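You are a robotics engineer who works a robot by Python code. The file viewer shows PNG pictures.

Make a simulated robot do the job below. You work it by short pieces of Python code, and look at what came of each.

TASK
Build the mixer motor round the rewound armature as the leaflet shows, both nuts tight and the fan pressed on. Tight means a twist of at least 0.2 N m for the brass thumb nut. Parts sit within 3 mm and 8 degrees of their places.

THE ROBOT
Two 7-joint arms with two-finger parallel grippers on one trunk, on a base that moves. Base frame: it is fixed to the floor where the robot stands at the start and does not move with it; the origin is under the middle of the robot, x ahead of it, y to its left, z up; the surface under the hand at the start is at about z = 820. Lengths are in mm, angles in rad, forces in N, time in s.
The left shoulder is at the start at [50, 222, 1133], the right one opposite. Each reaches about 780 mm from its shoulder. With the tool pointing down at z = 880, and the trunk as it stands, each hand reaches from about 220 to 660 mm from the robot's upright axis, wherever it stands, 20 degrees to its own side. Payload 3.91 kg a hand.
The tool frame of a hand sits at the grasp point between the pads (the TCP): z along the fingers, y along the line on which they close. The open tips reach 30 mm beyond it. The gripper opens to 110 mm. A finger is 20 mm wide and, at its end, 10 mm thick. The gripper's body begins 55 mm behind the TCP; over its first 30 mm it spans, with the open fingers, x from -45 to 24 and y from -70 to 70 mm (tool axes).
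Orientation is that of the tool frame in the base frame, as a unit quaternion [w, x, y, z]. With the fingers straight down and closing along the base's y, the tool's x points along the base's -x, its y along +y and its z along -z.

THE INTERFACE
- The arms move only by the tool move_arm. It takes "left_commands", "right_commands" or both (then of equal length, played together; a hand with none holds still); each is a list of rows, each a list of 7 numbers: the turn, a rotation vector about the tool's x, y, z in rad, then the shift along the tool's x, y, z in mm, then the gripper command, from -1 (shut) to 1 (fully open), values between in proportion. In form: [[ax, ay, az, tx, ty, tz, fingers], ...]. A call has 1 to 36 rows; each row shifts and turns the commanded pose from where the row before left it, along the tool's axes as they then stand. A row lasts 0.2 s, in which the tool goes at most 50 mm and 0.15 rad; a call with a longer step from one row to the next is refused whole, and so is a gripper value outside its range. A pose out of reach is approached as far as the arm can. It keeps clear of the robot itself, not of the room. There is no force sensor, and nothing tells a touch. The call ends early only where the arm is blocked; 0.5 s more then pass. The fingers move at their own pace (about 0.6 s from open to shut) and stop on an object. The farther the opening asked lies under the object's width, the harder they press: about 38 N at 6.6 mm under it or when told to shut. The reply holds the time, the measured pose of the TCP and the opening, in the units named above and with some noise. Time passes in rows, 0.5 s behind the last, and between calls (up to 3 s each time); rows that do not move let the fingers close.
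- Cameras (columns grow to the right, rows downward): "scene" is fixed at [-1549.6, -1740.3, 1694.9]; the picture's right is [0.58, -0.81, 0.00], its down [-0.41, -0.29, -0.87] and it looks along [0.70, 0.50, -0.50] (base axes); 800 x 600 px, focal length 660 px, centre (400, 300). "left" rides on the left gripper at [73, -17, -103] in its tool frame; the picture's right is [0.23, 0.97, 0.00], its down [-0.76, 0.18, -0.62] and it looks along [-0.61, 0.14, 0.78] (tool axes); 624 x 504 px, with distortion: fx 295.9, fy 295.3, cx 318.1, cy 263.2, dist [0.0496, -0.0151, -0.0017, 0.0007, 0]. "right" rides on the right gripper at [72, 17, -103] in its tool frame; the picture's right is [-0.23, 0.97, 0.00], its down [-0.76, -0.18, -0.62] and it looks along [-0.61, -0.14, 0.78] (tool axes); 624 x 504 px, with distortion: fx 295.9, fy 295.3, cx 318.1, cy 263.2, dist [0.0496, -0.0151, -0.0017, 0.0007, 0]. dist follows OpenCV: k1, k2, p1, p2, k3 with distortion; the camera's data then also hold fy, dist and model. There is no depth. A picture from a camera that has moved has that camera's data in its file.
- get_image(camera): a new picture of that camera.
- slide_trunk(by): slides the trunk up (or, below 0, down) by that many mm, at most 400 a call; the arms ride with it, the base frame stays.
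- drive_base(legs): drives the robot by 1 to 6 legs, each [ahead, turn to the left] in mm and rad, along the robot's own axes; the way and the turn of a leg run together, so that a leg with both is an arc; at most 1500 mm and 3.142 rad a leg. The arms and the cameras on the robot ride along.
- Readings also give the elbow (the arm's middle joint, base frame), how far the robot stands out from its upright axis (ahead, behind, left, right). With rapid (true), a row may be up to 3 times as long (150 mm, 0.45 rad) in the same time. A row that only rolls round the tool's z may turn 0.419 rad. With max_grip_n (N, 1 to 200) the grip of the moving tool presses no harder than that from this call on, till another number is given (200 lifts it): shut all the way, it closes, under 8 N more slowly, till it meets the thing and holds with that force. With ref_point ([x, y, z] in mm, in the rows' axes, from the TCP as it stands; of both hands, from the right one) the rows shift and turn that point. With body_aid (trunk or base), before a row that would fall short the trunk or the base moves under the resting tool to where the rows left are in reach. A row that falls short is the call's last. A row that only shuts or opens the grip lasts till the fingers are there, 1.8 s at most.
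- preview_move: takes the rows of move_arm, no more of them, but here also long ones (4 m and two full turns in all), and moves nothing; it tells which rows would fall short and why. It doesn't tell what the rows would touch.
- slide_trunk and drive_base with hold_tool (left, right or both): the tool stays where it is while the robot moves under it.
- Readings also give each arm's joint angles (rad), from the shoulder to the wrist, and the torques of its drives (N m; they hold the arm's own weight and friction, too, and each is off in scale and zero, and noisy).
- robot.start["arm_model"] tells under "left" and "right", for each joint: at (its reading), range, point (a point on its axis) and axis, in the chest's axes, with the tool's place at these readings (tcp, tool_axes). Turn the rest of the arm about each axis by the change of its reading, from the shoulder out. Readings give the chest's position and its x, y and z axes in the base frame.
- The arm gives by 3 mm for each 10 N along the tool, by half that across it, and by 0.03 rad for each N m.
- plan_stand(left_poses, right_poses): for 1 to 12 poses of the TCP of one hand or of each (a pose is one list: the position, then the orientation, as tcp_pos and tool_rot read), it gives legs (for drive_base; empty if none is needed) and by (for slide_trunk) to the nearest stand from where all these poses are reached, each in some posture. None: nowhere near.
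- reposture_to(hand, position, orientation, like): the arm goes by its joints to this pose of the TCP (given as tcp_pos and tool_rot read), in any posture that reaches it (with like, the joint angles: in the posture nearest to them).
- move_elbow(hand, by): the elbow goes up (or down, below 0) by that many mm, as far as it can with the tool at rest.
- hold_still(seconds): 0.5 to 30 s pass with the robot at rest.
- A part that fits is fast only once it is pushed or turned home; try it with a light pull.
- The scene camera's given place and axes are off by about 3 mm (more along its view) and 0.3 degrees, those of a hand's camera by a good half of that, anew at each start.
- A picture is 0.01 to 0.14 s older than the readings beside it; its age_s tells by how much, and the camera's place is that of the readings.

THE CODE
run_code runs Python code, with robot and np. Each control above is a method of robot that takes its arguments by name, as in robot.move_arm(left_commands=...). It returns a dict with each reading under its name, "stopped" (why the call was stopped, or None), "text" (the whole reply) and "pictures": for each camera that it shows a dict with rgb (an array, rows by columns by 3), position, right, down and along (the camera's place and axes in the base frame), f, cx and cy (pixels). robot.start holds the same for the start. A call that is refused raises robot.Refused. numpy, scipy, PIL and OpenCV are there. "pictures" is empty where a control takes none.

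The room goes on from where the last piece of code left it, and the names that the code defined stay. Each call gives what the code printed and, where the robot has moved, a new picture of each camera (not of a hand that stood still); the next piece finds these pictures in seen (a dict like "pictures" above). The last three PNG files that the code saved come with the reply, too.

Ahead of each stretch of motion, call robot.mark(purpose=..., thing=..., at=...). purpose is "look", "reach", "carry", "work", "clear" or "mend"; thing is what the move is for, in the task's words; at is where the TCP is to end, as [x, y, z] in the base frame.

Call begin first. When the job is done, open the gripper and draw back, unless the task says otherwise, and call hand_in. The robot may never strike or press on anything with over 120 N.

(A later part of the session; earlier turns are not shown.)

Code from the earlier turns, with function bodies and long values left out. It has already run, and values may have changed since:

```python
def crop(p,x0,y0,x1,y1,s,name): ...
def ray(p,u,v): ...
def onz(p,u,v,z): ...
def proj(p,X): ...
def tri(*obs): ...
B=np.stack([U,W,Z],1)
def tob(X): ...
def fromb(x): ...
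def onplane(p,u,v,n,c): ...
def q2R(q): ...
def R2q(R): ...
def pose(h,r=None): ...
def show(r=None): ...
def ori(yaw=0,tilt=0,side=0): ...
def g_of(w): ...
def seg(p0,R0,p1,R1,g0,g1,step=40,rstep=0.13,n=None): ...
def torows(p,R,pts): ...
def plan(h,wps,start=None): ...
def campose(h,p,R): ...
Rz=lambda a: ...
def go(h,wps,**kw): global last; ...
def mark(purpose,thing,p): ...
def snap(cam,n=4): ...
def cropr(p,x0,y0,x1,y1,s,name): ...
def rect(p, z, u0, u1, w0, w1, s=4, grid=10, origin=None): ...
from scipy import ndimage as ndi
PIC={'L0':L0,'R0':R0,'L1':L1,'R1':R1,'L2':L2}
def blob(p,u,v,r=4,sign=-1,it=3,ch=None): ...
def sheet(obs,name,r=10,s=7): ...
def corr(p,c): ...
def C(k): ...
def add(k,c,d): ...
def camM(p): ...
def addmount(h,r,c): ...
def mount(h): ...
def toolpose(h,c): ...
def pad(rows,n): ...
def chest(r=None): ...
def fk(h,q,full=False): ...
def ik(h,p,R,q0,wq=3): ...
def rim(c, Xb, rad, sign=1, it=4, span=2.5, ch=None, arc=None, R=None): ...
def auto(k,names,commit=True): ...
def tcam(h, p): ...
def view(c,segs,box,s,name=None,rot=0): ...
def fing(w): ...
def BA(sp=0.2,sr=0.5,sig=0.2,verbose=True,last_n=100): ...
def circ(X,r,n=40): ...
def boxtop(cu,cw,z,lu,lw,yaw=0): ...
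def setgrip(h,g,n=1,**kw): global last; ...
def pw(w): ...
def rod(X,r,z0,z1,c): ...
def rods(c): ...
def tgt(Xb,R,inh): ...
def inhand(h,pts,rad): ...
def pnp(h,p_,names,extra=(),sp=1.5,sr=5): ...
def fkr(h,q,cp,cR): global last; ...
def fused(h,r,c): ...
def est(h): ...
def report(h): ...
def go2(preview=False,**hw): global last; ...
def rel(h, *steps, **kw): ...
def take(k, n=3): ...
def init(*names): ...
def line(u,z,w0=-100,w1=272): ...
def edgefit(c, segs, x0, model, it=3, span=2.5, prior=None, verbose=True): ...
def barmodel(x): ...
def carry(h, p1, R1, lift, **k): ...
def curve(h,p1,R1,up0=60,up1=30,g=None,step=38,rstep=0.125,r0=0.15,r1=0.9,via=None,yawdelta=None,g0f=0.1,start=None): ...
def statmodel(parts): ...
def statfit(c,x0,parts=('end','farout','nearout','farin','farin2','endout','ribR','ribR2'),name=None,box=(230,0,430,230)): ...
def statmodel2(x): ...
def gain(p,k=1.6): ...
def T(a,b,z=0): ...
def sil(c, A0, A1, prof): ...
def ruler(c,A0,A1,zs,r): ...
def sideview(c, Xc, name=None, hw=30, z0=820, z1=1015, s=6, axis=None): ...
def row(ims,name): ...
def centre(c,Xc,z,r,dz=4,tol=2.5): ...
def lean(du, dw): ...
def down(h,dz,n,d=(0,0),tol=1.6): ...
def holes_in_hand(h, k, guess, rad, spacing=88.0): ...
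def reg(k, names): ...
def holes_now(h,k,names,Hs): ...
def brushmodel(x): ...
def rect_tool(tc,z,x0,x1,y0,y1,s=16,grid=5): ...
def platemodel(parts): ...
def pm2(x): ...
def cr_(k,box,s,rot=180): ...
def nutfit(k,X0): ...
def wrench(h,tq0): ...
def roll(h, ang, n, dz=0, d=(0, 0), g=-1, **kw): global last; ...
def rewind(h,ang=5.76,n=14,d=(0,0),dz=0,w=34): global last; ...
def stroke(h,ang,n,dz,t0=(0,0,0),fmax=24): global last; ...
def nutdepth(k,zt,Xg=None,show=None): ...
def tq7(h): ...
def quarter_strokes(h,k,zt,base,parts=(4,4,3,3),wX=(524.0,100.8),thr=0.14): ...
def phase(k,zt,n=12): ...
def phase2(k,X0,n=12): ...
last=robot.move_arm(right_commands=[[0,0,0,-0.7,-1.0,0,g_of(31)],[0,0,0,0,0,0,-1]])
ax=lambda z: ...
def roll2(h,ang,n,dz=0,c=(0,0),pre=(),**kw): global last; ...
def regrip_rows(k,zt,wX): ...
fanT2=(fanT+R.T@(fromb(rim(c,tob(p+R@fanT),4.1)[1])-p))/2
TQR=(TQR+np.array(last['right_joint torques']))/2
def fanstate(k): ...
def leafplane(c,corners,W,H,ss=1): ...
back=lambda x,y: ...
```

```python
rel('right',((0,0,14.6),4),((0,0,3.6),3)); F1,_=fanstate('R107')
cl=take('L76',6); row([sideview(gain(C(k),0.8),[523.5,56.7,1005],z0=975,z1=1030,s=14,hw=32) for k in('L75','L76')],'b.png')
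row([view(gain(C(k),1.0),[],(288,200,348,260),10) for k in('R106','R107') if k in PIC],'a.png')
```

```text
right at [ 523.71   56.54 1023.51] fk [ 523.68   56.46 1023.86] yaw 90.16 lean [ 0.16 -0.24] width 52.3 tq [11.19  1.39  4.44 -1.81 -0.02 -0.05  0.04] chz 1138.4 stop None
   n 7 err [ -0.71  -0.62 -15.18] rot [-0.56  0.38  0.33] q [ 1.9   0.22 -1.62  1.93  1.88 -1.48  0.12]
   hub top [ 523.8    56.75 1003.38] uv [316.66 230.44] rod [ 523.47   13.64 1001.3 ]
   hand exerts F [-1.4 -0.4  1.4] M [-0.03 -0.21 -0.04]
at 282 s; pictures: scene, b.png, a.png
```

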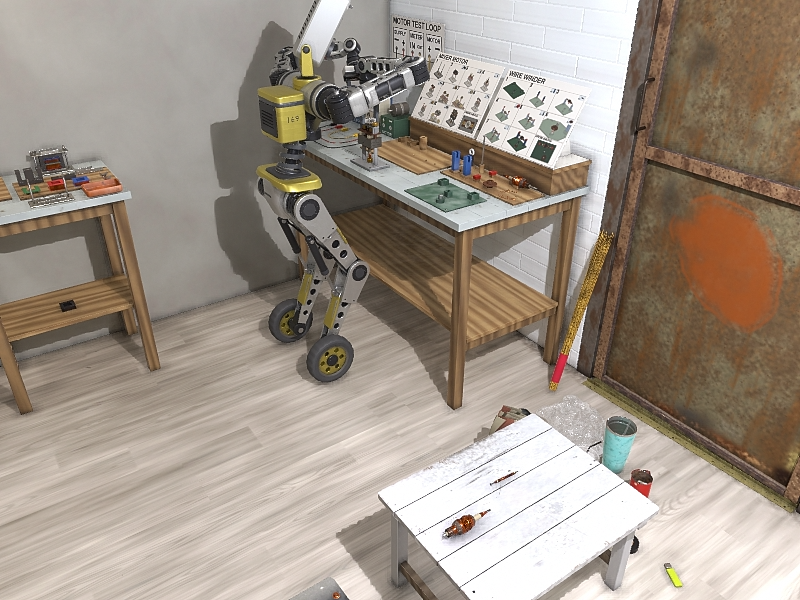

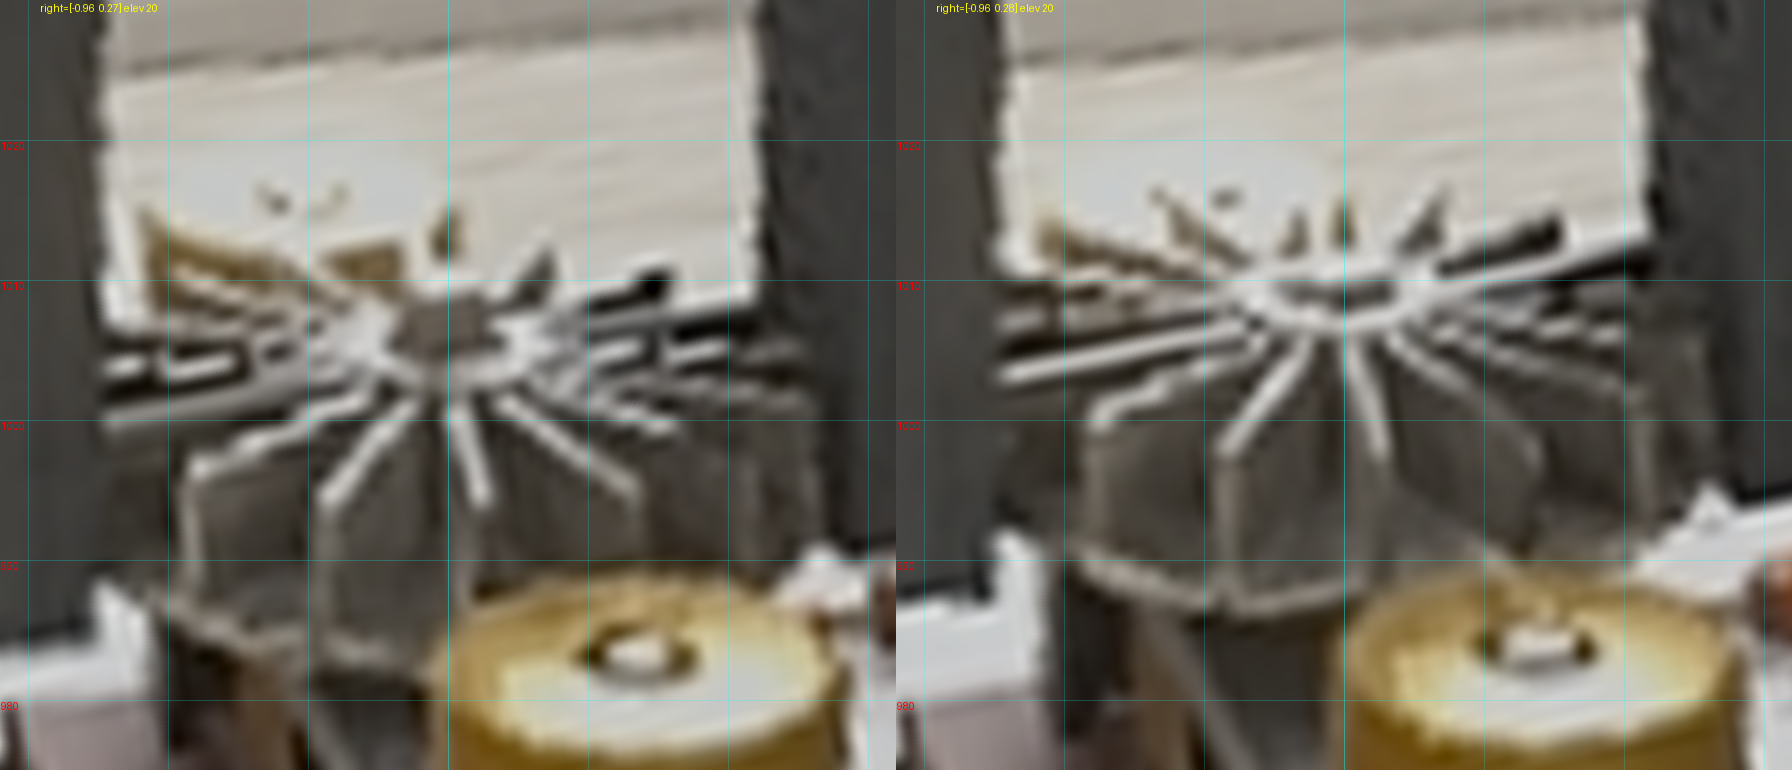

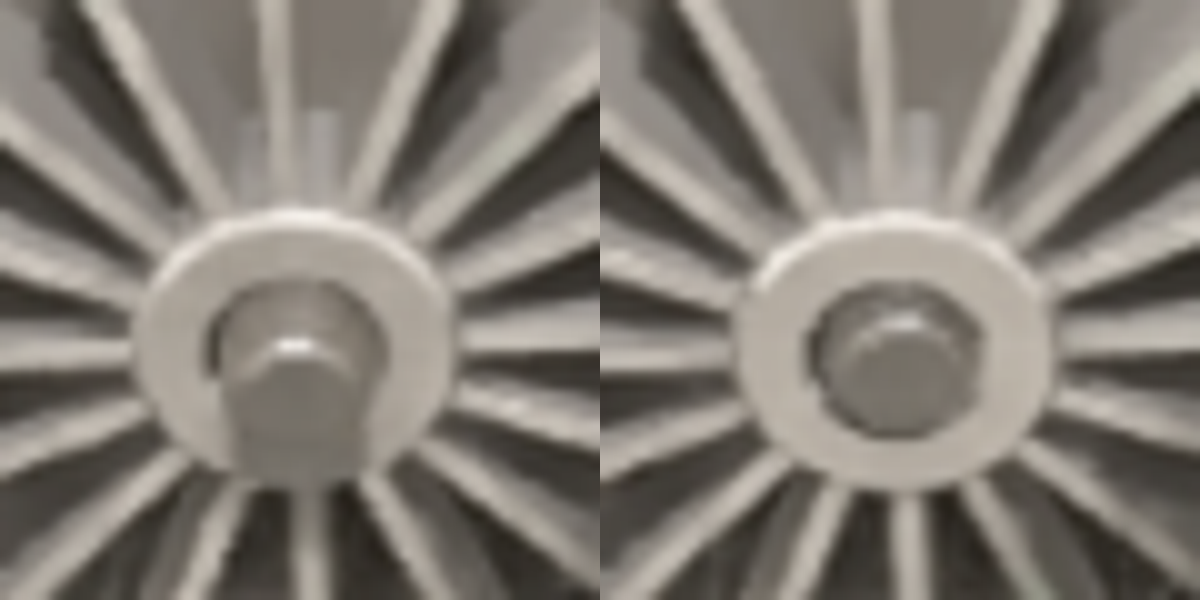

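```python
ims=[]
for k,zt in (('R100',1007.8),('R102',1008.1),('R103',1007.8),('R105',1005.2),('R106',1005.3),('R107',1008.3)):
    c=C(k); p,R=PIC[k]['tool']; X0=tob(p+R@fanT2); X0[2]=zt
    _,X,r,e=rim(c,X0,7.6,sign=-1); print(k,X,round(r,2),round(e,2))
    ims.append(rect(gain(c,1.1),zt,X[0]-9,X[0]+9,X[1]-9,X[1]+9,17,0))
    cam=tob(c['position']); s=(X-cam)[:2]/(cam[2]-zt); sn=s/np.linalg.norm(s)
    ts=np.arange(-5,7,0.05); Pn=np.array([X+np.r_[sn*t+np.array([sn[1],-sn[0]])*o,0] for o in(-.4,0,.4) for t in ts])@B.T; q=proj(c,Pn)
    g=ndi.map_coordinates(c['rgb'].mean(2),[q[:,1],q[:,0]],order=3).reshape(3,-1).mean(0); m=(ts>-3)&(ts<1.8)
    print('    highlight at',ts[m][g[m].argmax()].round(2),'-> rel. height',((ts[m][g[m].argmax()]+2.8)/np.linalg.norm(s)).round(2))
row(ims,'a.png')
```

```text
R100 [ 523.24   56.74 1007.8 ] 7.75 0.2
    highlight at -1.7 -> rel. height 1.76
R102 [ 523.09   56.69 1008.1 ] 7.79 0.2
    highlight at -1.55 -> rel. height 2.0
R103 [ 522.94   57.79 1007.8 ] 7.8 0.13
    highlight at -1.5 -> rel. height 2.05
R105 [ 523.7    56.49 1005.2 ] 7.77 0.2
    highlight at -0.4 -> rel. height 3.74
R106 [ 524.42   56.71 1005.3 ] 7.8 0.21
    highlight at -0.3 -> rel. height 3.78
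R107 [ 523.65   56.07 1008.3 ] 7.76 0.2
    highlight at -1.65 -> rel. height 1.78
at 282 s; pictures: a.png
```

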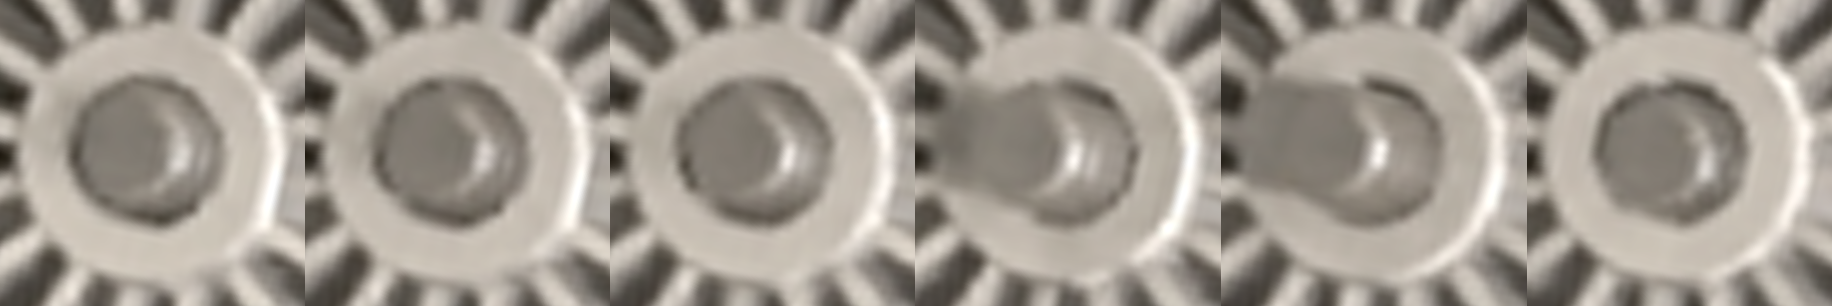

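```python
def protr(k,zt=1008):
    c=C(k); p,R=PIC[k]['tool']; X0=tob(p+R@np.array([-0.3,0,15.3])); zt=X0[2]
    _,X,r,e=rim(c,X0,7.6,sign=-1)
    cam=tob(c['position']); s=(X-cam)[:2]/(cam[2]-zt); sn=s/np.linalg.norm(s)
    ts=np.arange(-5,7,0.05); Pn=np.array([X+np.r_[sn*t+np.array([sn[1],-sn[0]])*o,0] for o in(-.4,0,.4) for t in ts])@B.T; q=proj(c,Pn)
    g=ndi.map_coordinates(c['rgb'].mean(2),[q[:,1],q[:,0]],order=3).reshape(3,-1).mean(0); m=(ts>-3)&(ts<1.8)
    print('   ',k,'hub',X,round(r,2),'shaft stands out',((ts[m][g[m].argmax()]+2.8)/np.linalg.norm(s)).round(2))
    return rect(gain(c,1.1),zt,X[0]-9,X[0]+9,X[1]-9,X[1]+9,24,0)
mark('mend','fan',[523.6,56.6,1023])
down('right',2.5,5); F1,_=fanstate('R108')
row([protr('R107'),protr('R108')],'a.png')
cl=take('L77',6); row([sideview(gain(C(k),0.8),[523.5,56.7,1005],z0=975,z1=1030,s=14,hw=32) for k in('L76','L77')],'b.png')
```

```text
right at [ 523.82   57.04 1020.65] fk [ 523.86   56.9  1020.71] yaw 90.21 lean [ 0.09 -0.36] width 52.3 tq [10.54  1.02  4.17 -2.04 -0.12  0.01 -0.03] chz 1138.4 stop None
   n 5 err [ 0.11  0.49 -0.35] rot [-0.12  0.07  0.05] q [ 1.9   0.21 -1.63  1.93  1.88 -1.48  0.12]
   hub top [ 523.89   57.2  1000.53] uv [316.32 231.  ] rod [ 522.95   13.24 1001.3 ]
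   hand exerts F [-0.4  0.7 -0. ] M [-0.19 -0.07  0.03]
    R107 hub [ 523.67   56.13 1008.2 ] 7.76 shaft stands out 1.78
    R108 hub [ 523.73   56.58 1005.35] 7.75 shaft stands out 3.66
at 283 s; pictures: scene, a.png, b.png
```

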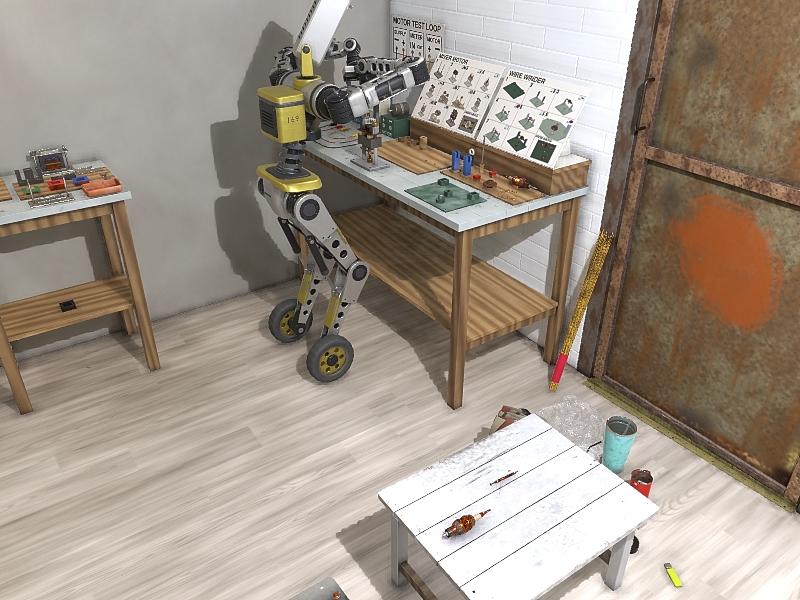

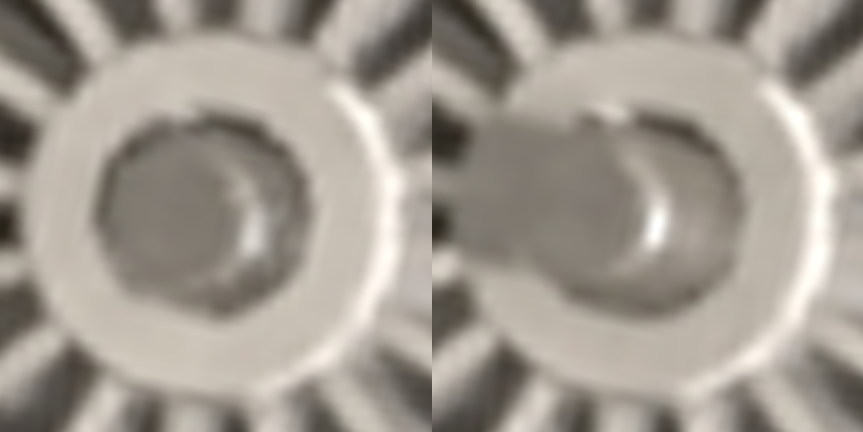

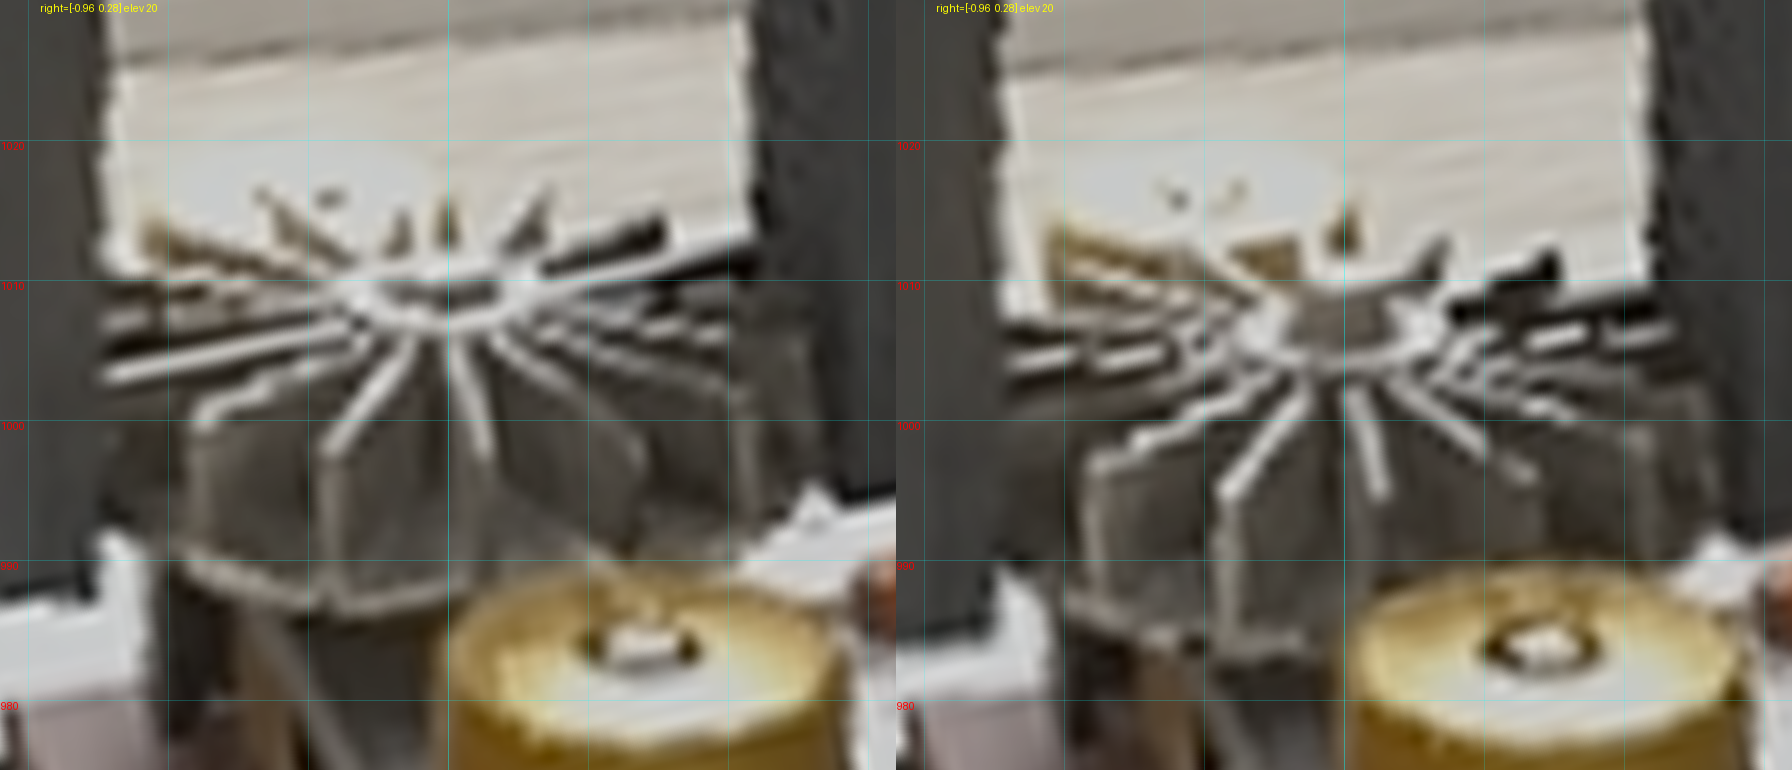

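```python
mark('mend','fan',[523.7,56.9,1042])
rel('right',((0,0,21),4))
c=take('R109',6); p,R=c['tool']; _,Xn,rn,en=rim(c,[523.3,13.3,1001.3],2.0,sign=-1); S=Xn+[0.5,43.8,0]
fanT3=np.array([-0.3,0,15.3]); _,Xh,rh,eh=rim(c,tob(p+R@fanT3),7.6,sign=-1); fanT3=R.T@(fromb(Xh)-p)
Fb=tob(p+R@(fanT3+[0,0,12])); print('rod',Xn,'shaft',S,'fan bottom',Fb,'off',(S-Fb)[:2],fanT3,rh)
cl=take('L78',6); row([sideview(gain(C(k),0.8),[523.5,56.7,1005],z0=985,z1=1040,s=14,hw=32) for k in('L69','L78')],'b.png')
TQR2=np.array(last['right_joint torques']); print(TQR,TQR2)
```

```text
right at [ 523.51   56.25 1040.81] fk [ 523.54   56.5  1040.95] yaw 90.24 lean [ 0.14 -0.29] width 52.3 tq [11.25  2.14  4.48 -2.17  0.01 -0.05 -0.04] chz 1138.4 stop None
   n 4 err [-0.32 -0.78 -0.84] rot [ 0.07 -0.04  0.04] q [ 1.93  0.22 -1.59  1.91  1.92 -1.52  0.11]
rod [ 523.26   13.13 1001.3 ] shaft [ 523.76   56.93 1001.3 ] fan bottom [ 523.51   55.86 1013.51] off [0.25 1.07] [ 0.26  0.06 15.3 ] 7.748426220479675
[10.46  1.54  4.17 -2.12 -0.12  0.05 -0.01] [11.25  2.14  4.48 -2.17  0.01 -0.05 -0.04]
at 284 s; pictures: scene, right, b.png
```

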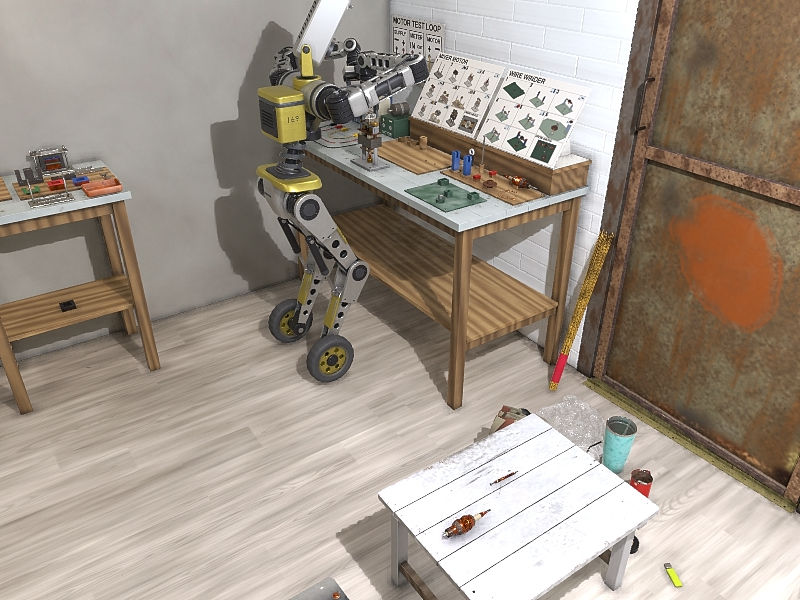

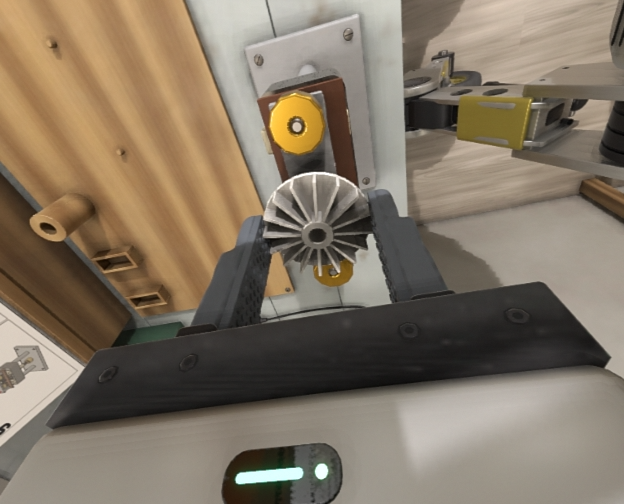

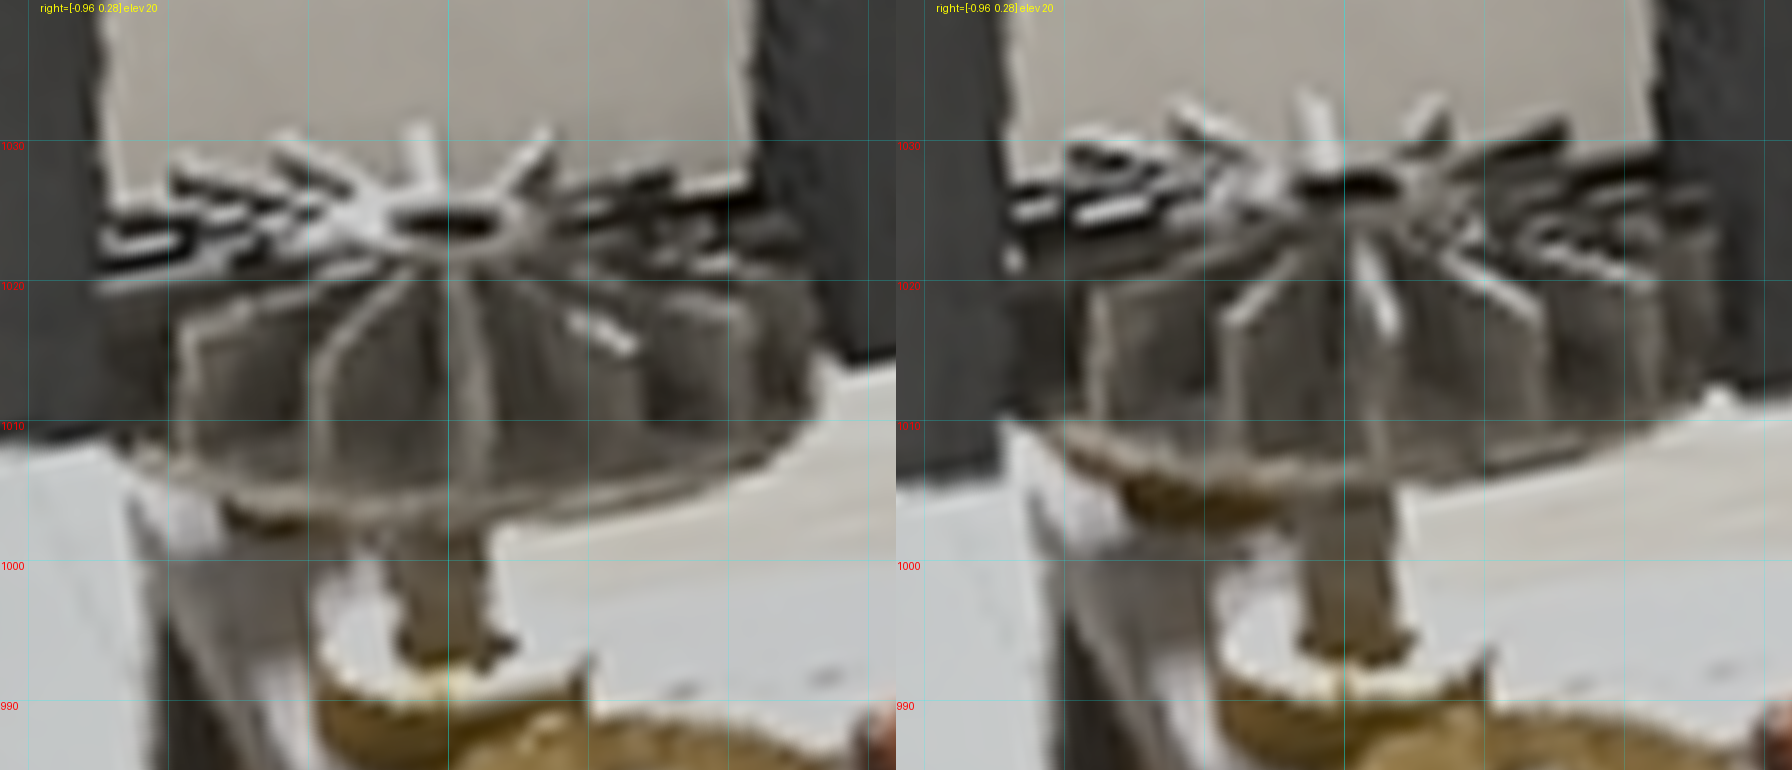

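```python
mark('mend','fan',[523.6,56.8,1023])
TQR=np.mean([TQR,TQR,[10.54,1.11,4.15,-2.31,-0.11,0.04,0.03],[10.54,1.02,4.17,-2.04,-0.12,0.01,-0.03]],0)
ok=down('right',8,4,d=(0.1,0.6)); Fw,_=wrench('right',TQR); ims=[]
take('R110',3); ims.append(protr('R110'))
for i in range(3):
    if Fw[2]<-4: break
    down('right',2.6,2); Fw,_=wrench('right',TQR); k='R%d'%(111+i); take(k,3); ims.append(protr(k))
row(ims,'a.png')
```

```text
right at [ 523.25   57.1  1032.8 ] fk [ 523.32   57.64 1032.36] yaw 90.23 lean [ 0.1  -0.25] width 52.3 tq [10.43  2.13  4.26 -1.91 -0.09  0.    0.  ] chz 1138.0 stop None
   n 4 err [-0.35  0.25 -0.  ] rot [ 0.03  0.04 -0.01] q [ 1.93  0.21 -1.61  1.92  1.91 -1.49  0.11]
   hand exerts F [-0.4 -1.9  0.3] M [ 0.36 -0.05 -0.  ]
    R110 hub [ 523.17   56.74 1017.5 ] 7.77 shaft stands out 7.13
right at [ 523.81   57.19 1030.56] fk [ 523.43   57.59 1030.  ] yaw 90.20 lean [ 0.05 -0.25] width 52.3 tq [10.42  1.1   4.11 -1.69 -0.17  0.1   0.02] chz 1138.0 stop None
   n 2 err [0.56 0.09 0.35] rot [ 0.    0.04 -0.03] q [ 1.92  0.21 -1.62  1.92  1.9  -1.49  0.11]
   hand exerts F [-1.1 -0.1 -0.9] M [ 0.08 -0.28 -0.02]
    R111 hub [ 523.74   56.82 1015.25] 7.76 shaft stands out 7.13
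right at [ 523.53   57.38 1027.76] fk [ 523.47   57.49 1027.55] yaw 90.20 lean [ 0.05 -0.27] width 52.3 tq [11.01  1.28  4.36 -1.97 -0.08  0.01 -0.01] chz 1138.0 stop None
   n 2 err [-0.28  0.19 -0.2 ] rot [-0.02  0.   -0.01] q [ 1.92  0.21 -1.62  1.92  1.9  -1.48  0.11]
   hand exerts F [-0.7 -0.3  0.9] M [ 0.02 -0.12  0.01]
    R112 hub [ 523.46   56.97 1012.45] 7.74 shaft stands out 7.14
right at [ 523.82   57.68 1026.02] fk [ 523.75   58.02 1025.48] yaw 90.21 lean [ 0.12 -0.23] width 52.3 tq [10.5   1.37  4.26 -1.6  -0.15  0.08  0.02] chz 1138.0 stop None
   n 2 err [0.3  0.3  0.86] rot [ 0.04 -0.07  0.01] q [ 1.92  0.21 -1.62  1.92  1.89 -1.48  0.11]
   hand exerts F [-1.4 -0.7 -0.4] M [ 0.2  -0.32 -0.02]
    R113 hub [ 523.77   57.27 1010.71] 7.74 shaft stands out -0.23
at 288 s; pictures: scene, right, a.png
```

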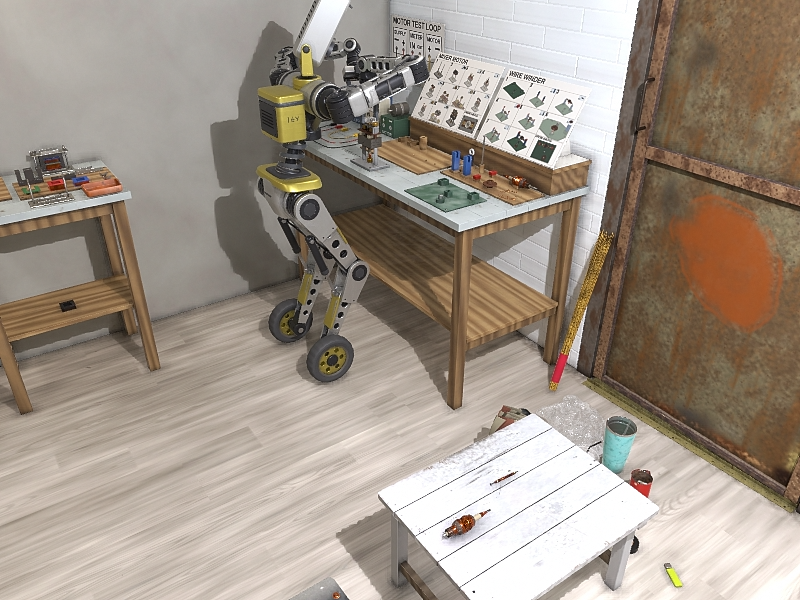

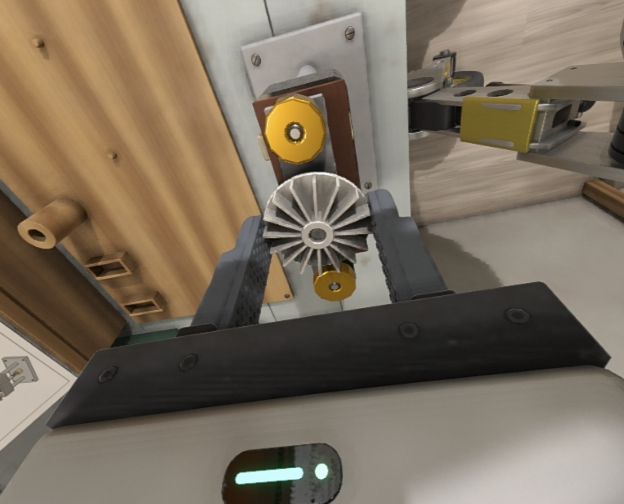

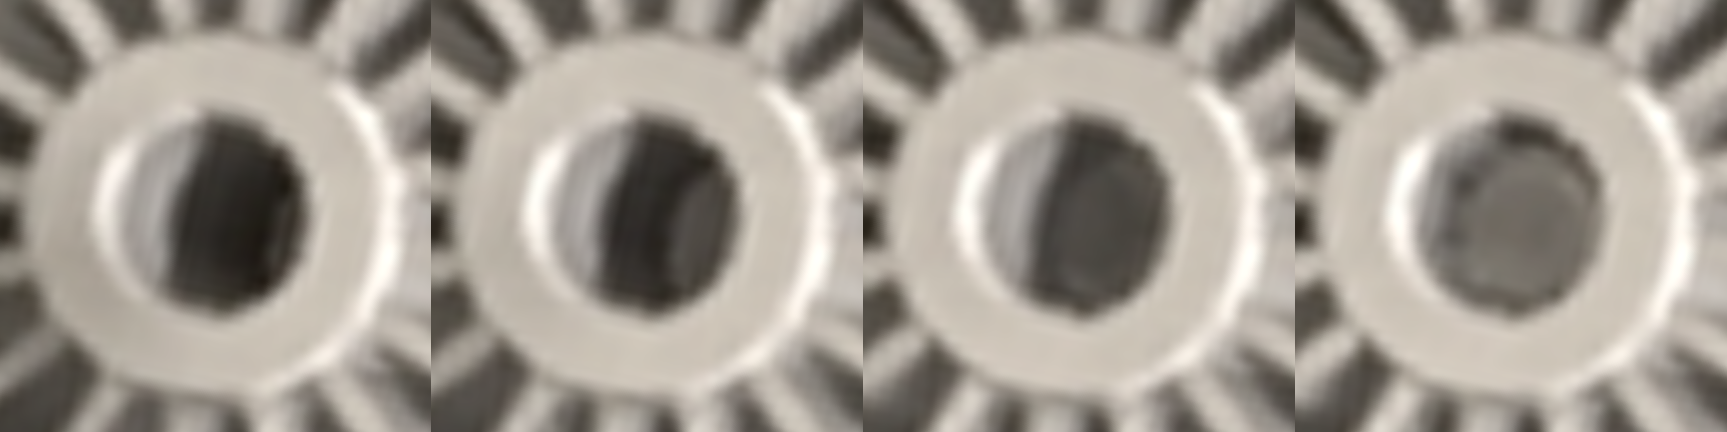

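```python
ims=[]
for i in range(3):
    down('right',1.3,2,d=(-0.1,-0.15)); Fw,_=wrench('right',TQR); k='R%d'%(114+i); take(k,3); ims.append(protr(k))
row(ims,'a.png')
```

```text
right at [ 523.83   57.68 1024.29] fk [ 523.41   57.89 1024.2 ] yaw 90.22 lean [ 0.08 -0.25] width 52.3 tq [10.53  1.32  4.25 -1.61 -0.16  0.09  0.02] chz 1138.0 stop None
   n 2 err [ 0.1   0.16 -0.43] rot [-0.02  0.04  0.01] q [ 1.91  0.21 -1.63  1.93  1.89 -1.48  0.11]
   hand exerts F [-1.4 -0.6 -0.4] M [ 0.18 -0.32 -0.02]
    R114 hub [ 523.76   57.29 1008.98] 7.74 shaft stands out 0.39
right at [ 523.01   57.16 1023.78] fk [ 523.21   57.79 1023.21] yaw 90.26 lean [ 0.09 -0.24] width 52.3 tq [10.53  1.25  4.16 -1.65 -0.15  0.07  0.04] chz 1138.0 stop None
   n 2 err [-0.72 -0.37  0.8 ] rot [ 0.01 -0.01  0.04] q [ 1.91  0.21 -1.63  1.93  1.89 -1.48  0.12]
   hand exerts F [-1.3 -0.5 -0.5] M [ 0.13 -0.3  -0.04]
    R115 hub [ 522.96   56.79 1008.48] 7.75 shaft stands out 0.23
right at [ 522.79   57.16 1021.92] fk [ 523.24   57.59 1021.75] yaw 90.23 lean [ 0.1  -0.19] width 52.3 tq [10.59  1.03  4.15 -2.17 -0.12  0.03  0.02] chz 1138.0 stop None
   n 2 err [-0.12  0.15 -0.57] rot [ 0.05 -0.01 -0.03] q [ 1.91  0.21 -1.63  1.93  1.88 -1.47  0.12]
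   hand exerts F [-0.1  0.5  0. ] M [-0.12 -0.03 -0.02]
    R116 hub [ 522.71   56.78 1006.62] 7.74 shaft stands out 1.93
at 290 s; pictures: scene, right, a.png
```

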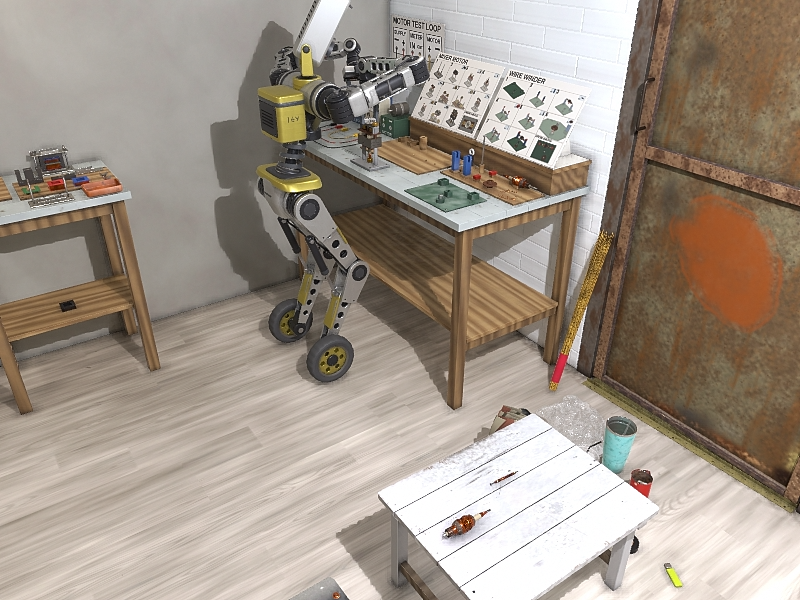

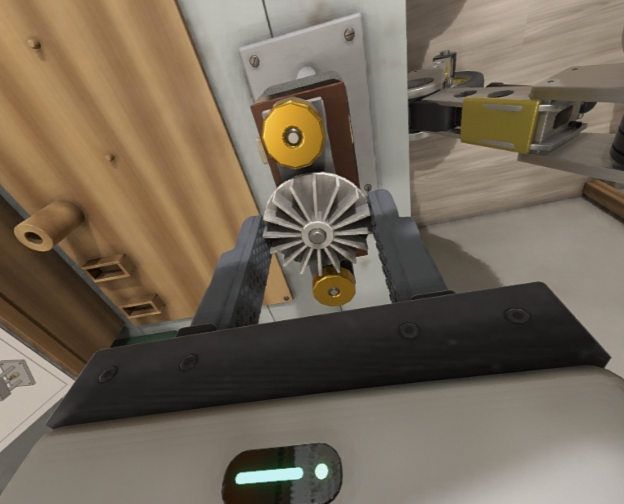

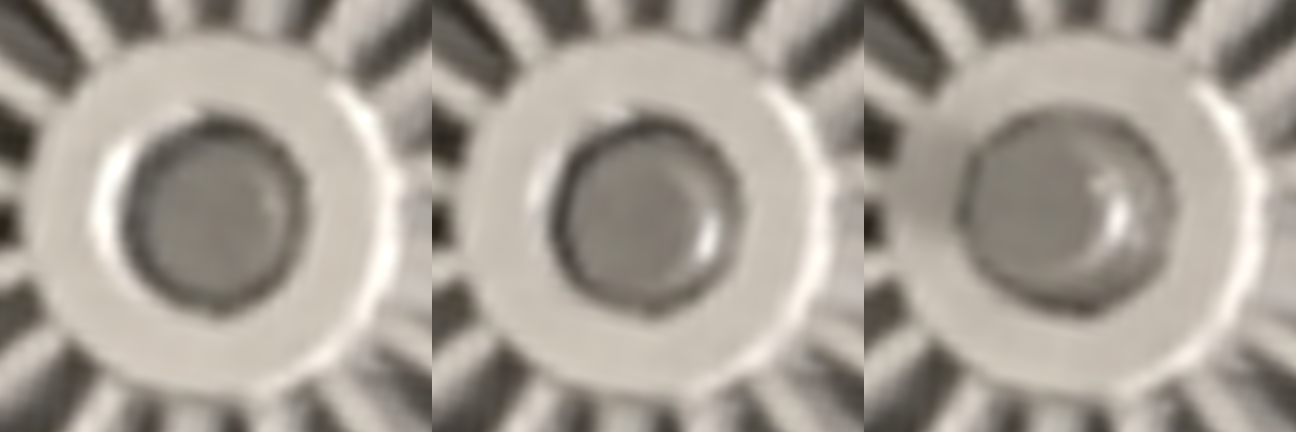

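```python
mark('work','fan',[523.2,57.2,1022])
ims=[protr('R116')]
down('right',13.5,5); Fw,_=wrench('right',TQR); take('R117',3); ims.append(protr('R117'))
rel('right',((0,0,13.5),5),((0,0,1.0),2)); Fw,_=wrench('right',TQR); take('R118',3); ims.append(protr('R118'))
row(ims,'a.png')
cl=take('L79',6); row([sideview(gain(C(k),0.8),[523.5,56.7,1005],z0=975,z1=1030,s=14,hw=32) for k in('L71','L79')],'b.png')
```

```text
R116 hub [ 522.71   56.78 1006.62] 7.74 shaft stands out 1.93
right at [ 523.25   57.65 1023.  ] fk [ 523.15   57.01 1022.73] yaw 90.12 lean [0.51 0.12] width 52.3 tq [ 2.5  -1.56 -3.72  0.88 -0.22  0.29  0.06] chz 1139.7 stop None
   n 5 err [ 0.46  0.49 14.58] rot [ 0.31 -0.41 -0.11] q [ 1.9   0.21 -1.63  1.93  1.87 -1.47  0.12]
   hand exerts F [ -1.3   1.2 -30. ] M [ 0.03 -0.41 -0.05]
    R117 hub [ 523.34   57.44 1007.7 ] 7.78 shaft stands out 1.98
right at [ 523.92   56.26 1023.39] fk [ 523.78   55.64 1023.22] yaw 90.19 lean [ 0.2  -0.05] width 52.2 tq [10.34  1.04  4.03 -1.82  0.16 -0.35 -0.07] chz 1139.1 stop None
   n 7 err [  0.67  -1.39 -14.11] rot [-0.17  0.32  0.07] q [ 1.9   0.22 -1.62  1.93  1.88 -1.48  0.12]
   hand exerts F [-0.8 -1.   0.6] M [-0.2   0.06  0.07]
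    R118 hub [ 523.95   55.99 1008.09] 7.78 shaft stands out 1.69
at 292 s; pictures: scene, a.png, b.png
```

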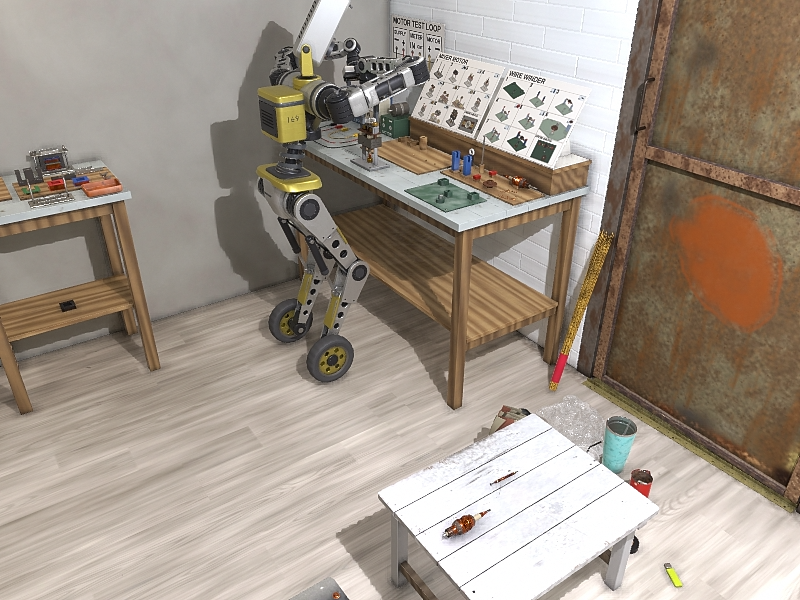

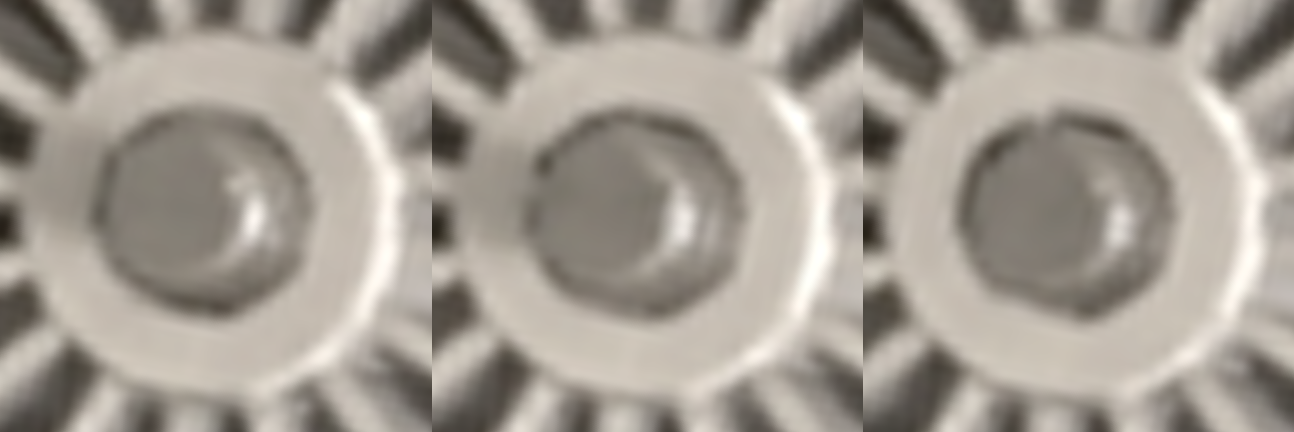

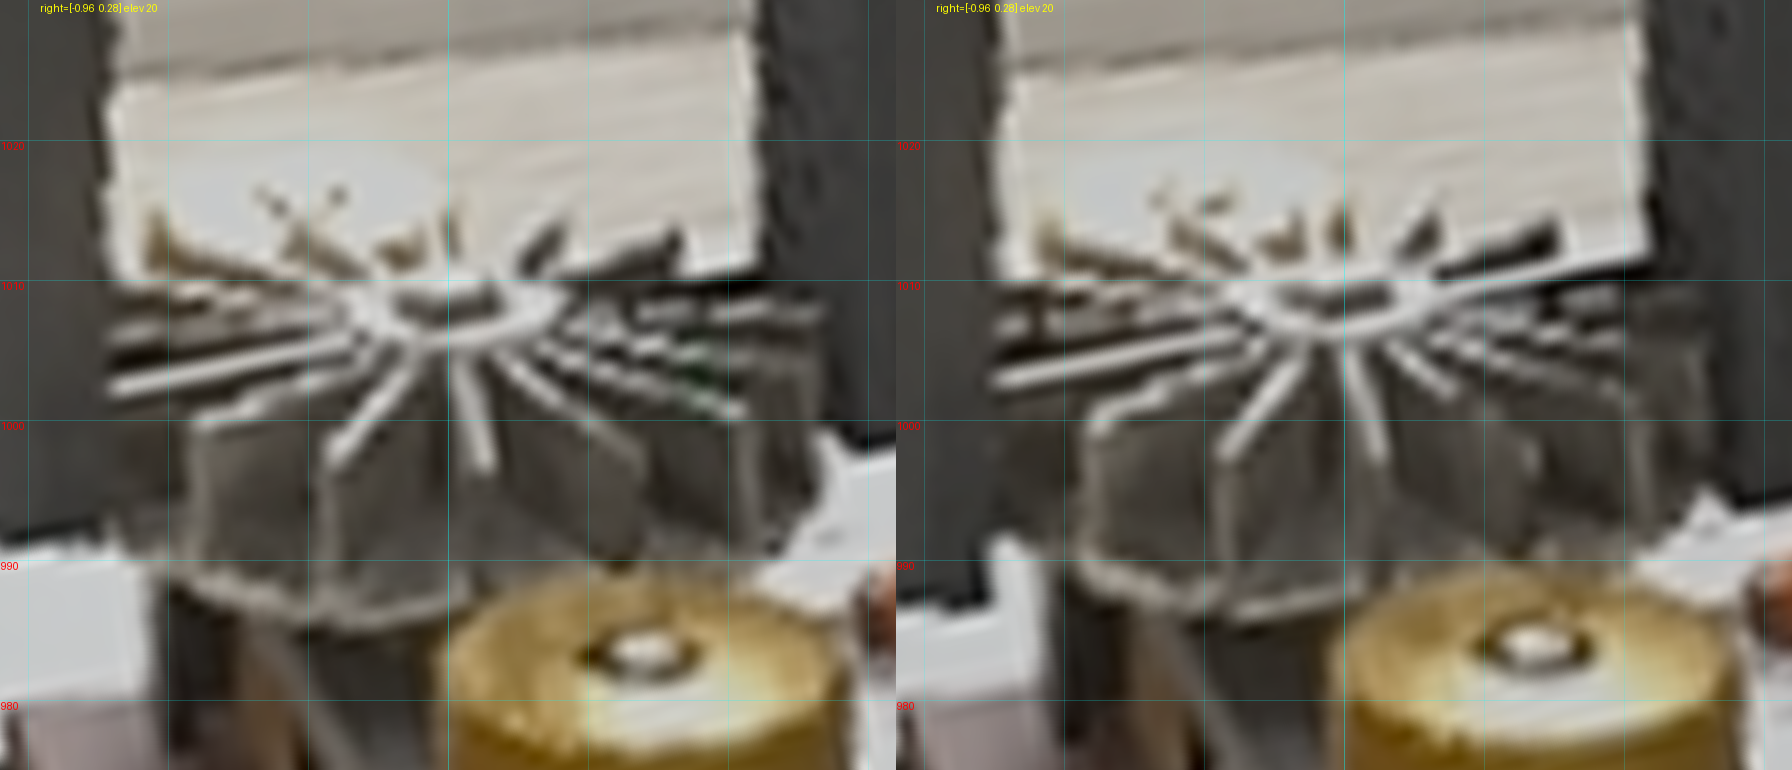

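```python
rel('right',((-0.3,0.3,1.2),3)); Fw,_=wrench('right',TQR); take('R119',4); ims=[protr('R118'),protr('R119')]
row(ims,'a.png')
cl=take('L80',6); row([sideview(gain(C(k),0.8),[523.5,56.7,1005],z0=975,z1=1030,s=14,hw=32) for k in('L79','L80')],'b.png')
```

```text
right at [ 524.18   56.41 1023.47] fk [ 524.13   55.83 1023.39] yaw 90.22 lean [ 0.2  -0.11] width 52.2 tq [11.45  1.41  5.03 -2.07 -0.01 -0.19  0.  ] chz 1139.2 stop None
   n 3 err [ 0.56 -0.15 -1.12] rot [-0.06 -0.    0.04] q [ 1.9   0.21 -1.62  1.93  1.88 -1.48  0.12]
   hand exerts F [-1.  -0.8  3.6] M [-0.07 -0.14 -0.  ]
    R118 hub [ 523.95   55.99 1008.09] 7.78 shaft stands out 1.69
    R119 hub [ 524.18   56.12 1008.17] 7.78 shaft stands out 1.69
at 293 s; pictures: scene, a.png, b.png
```

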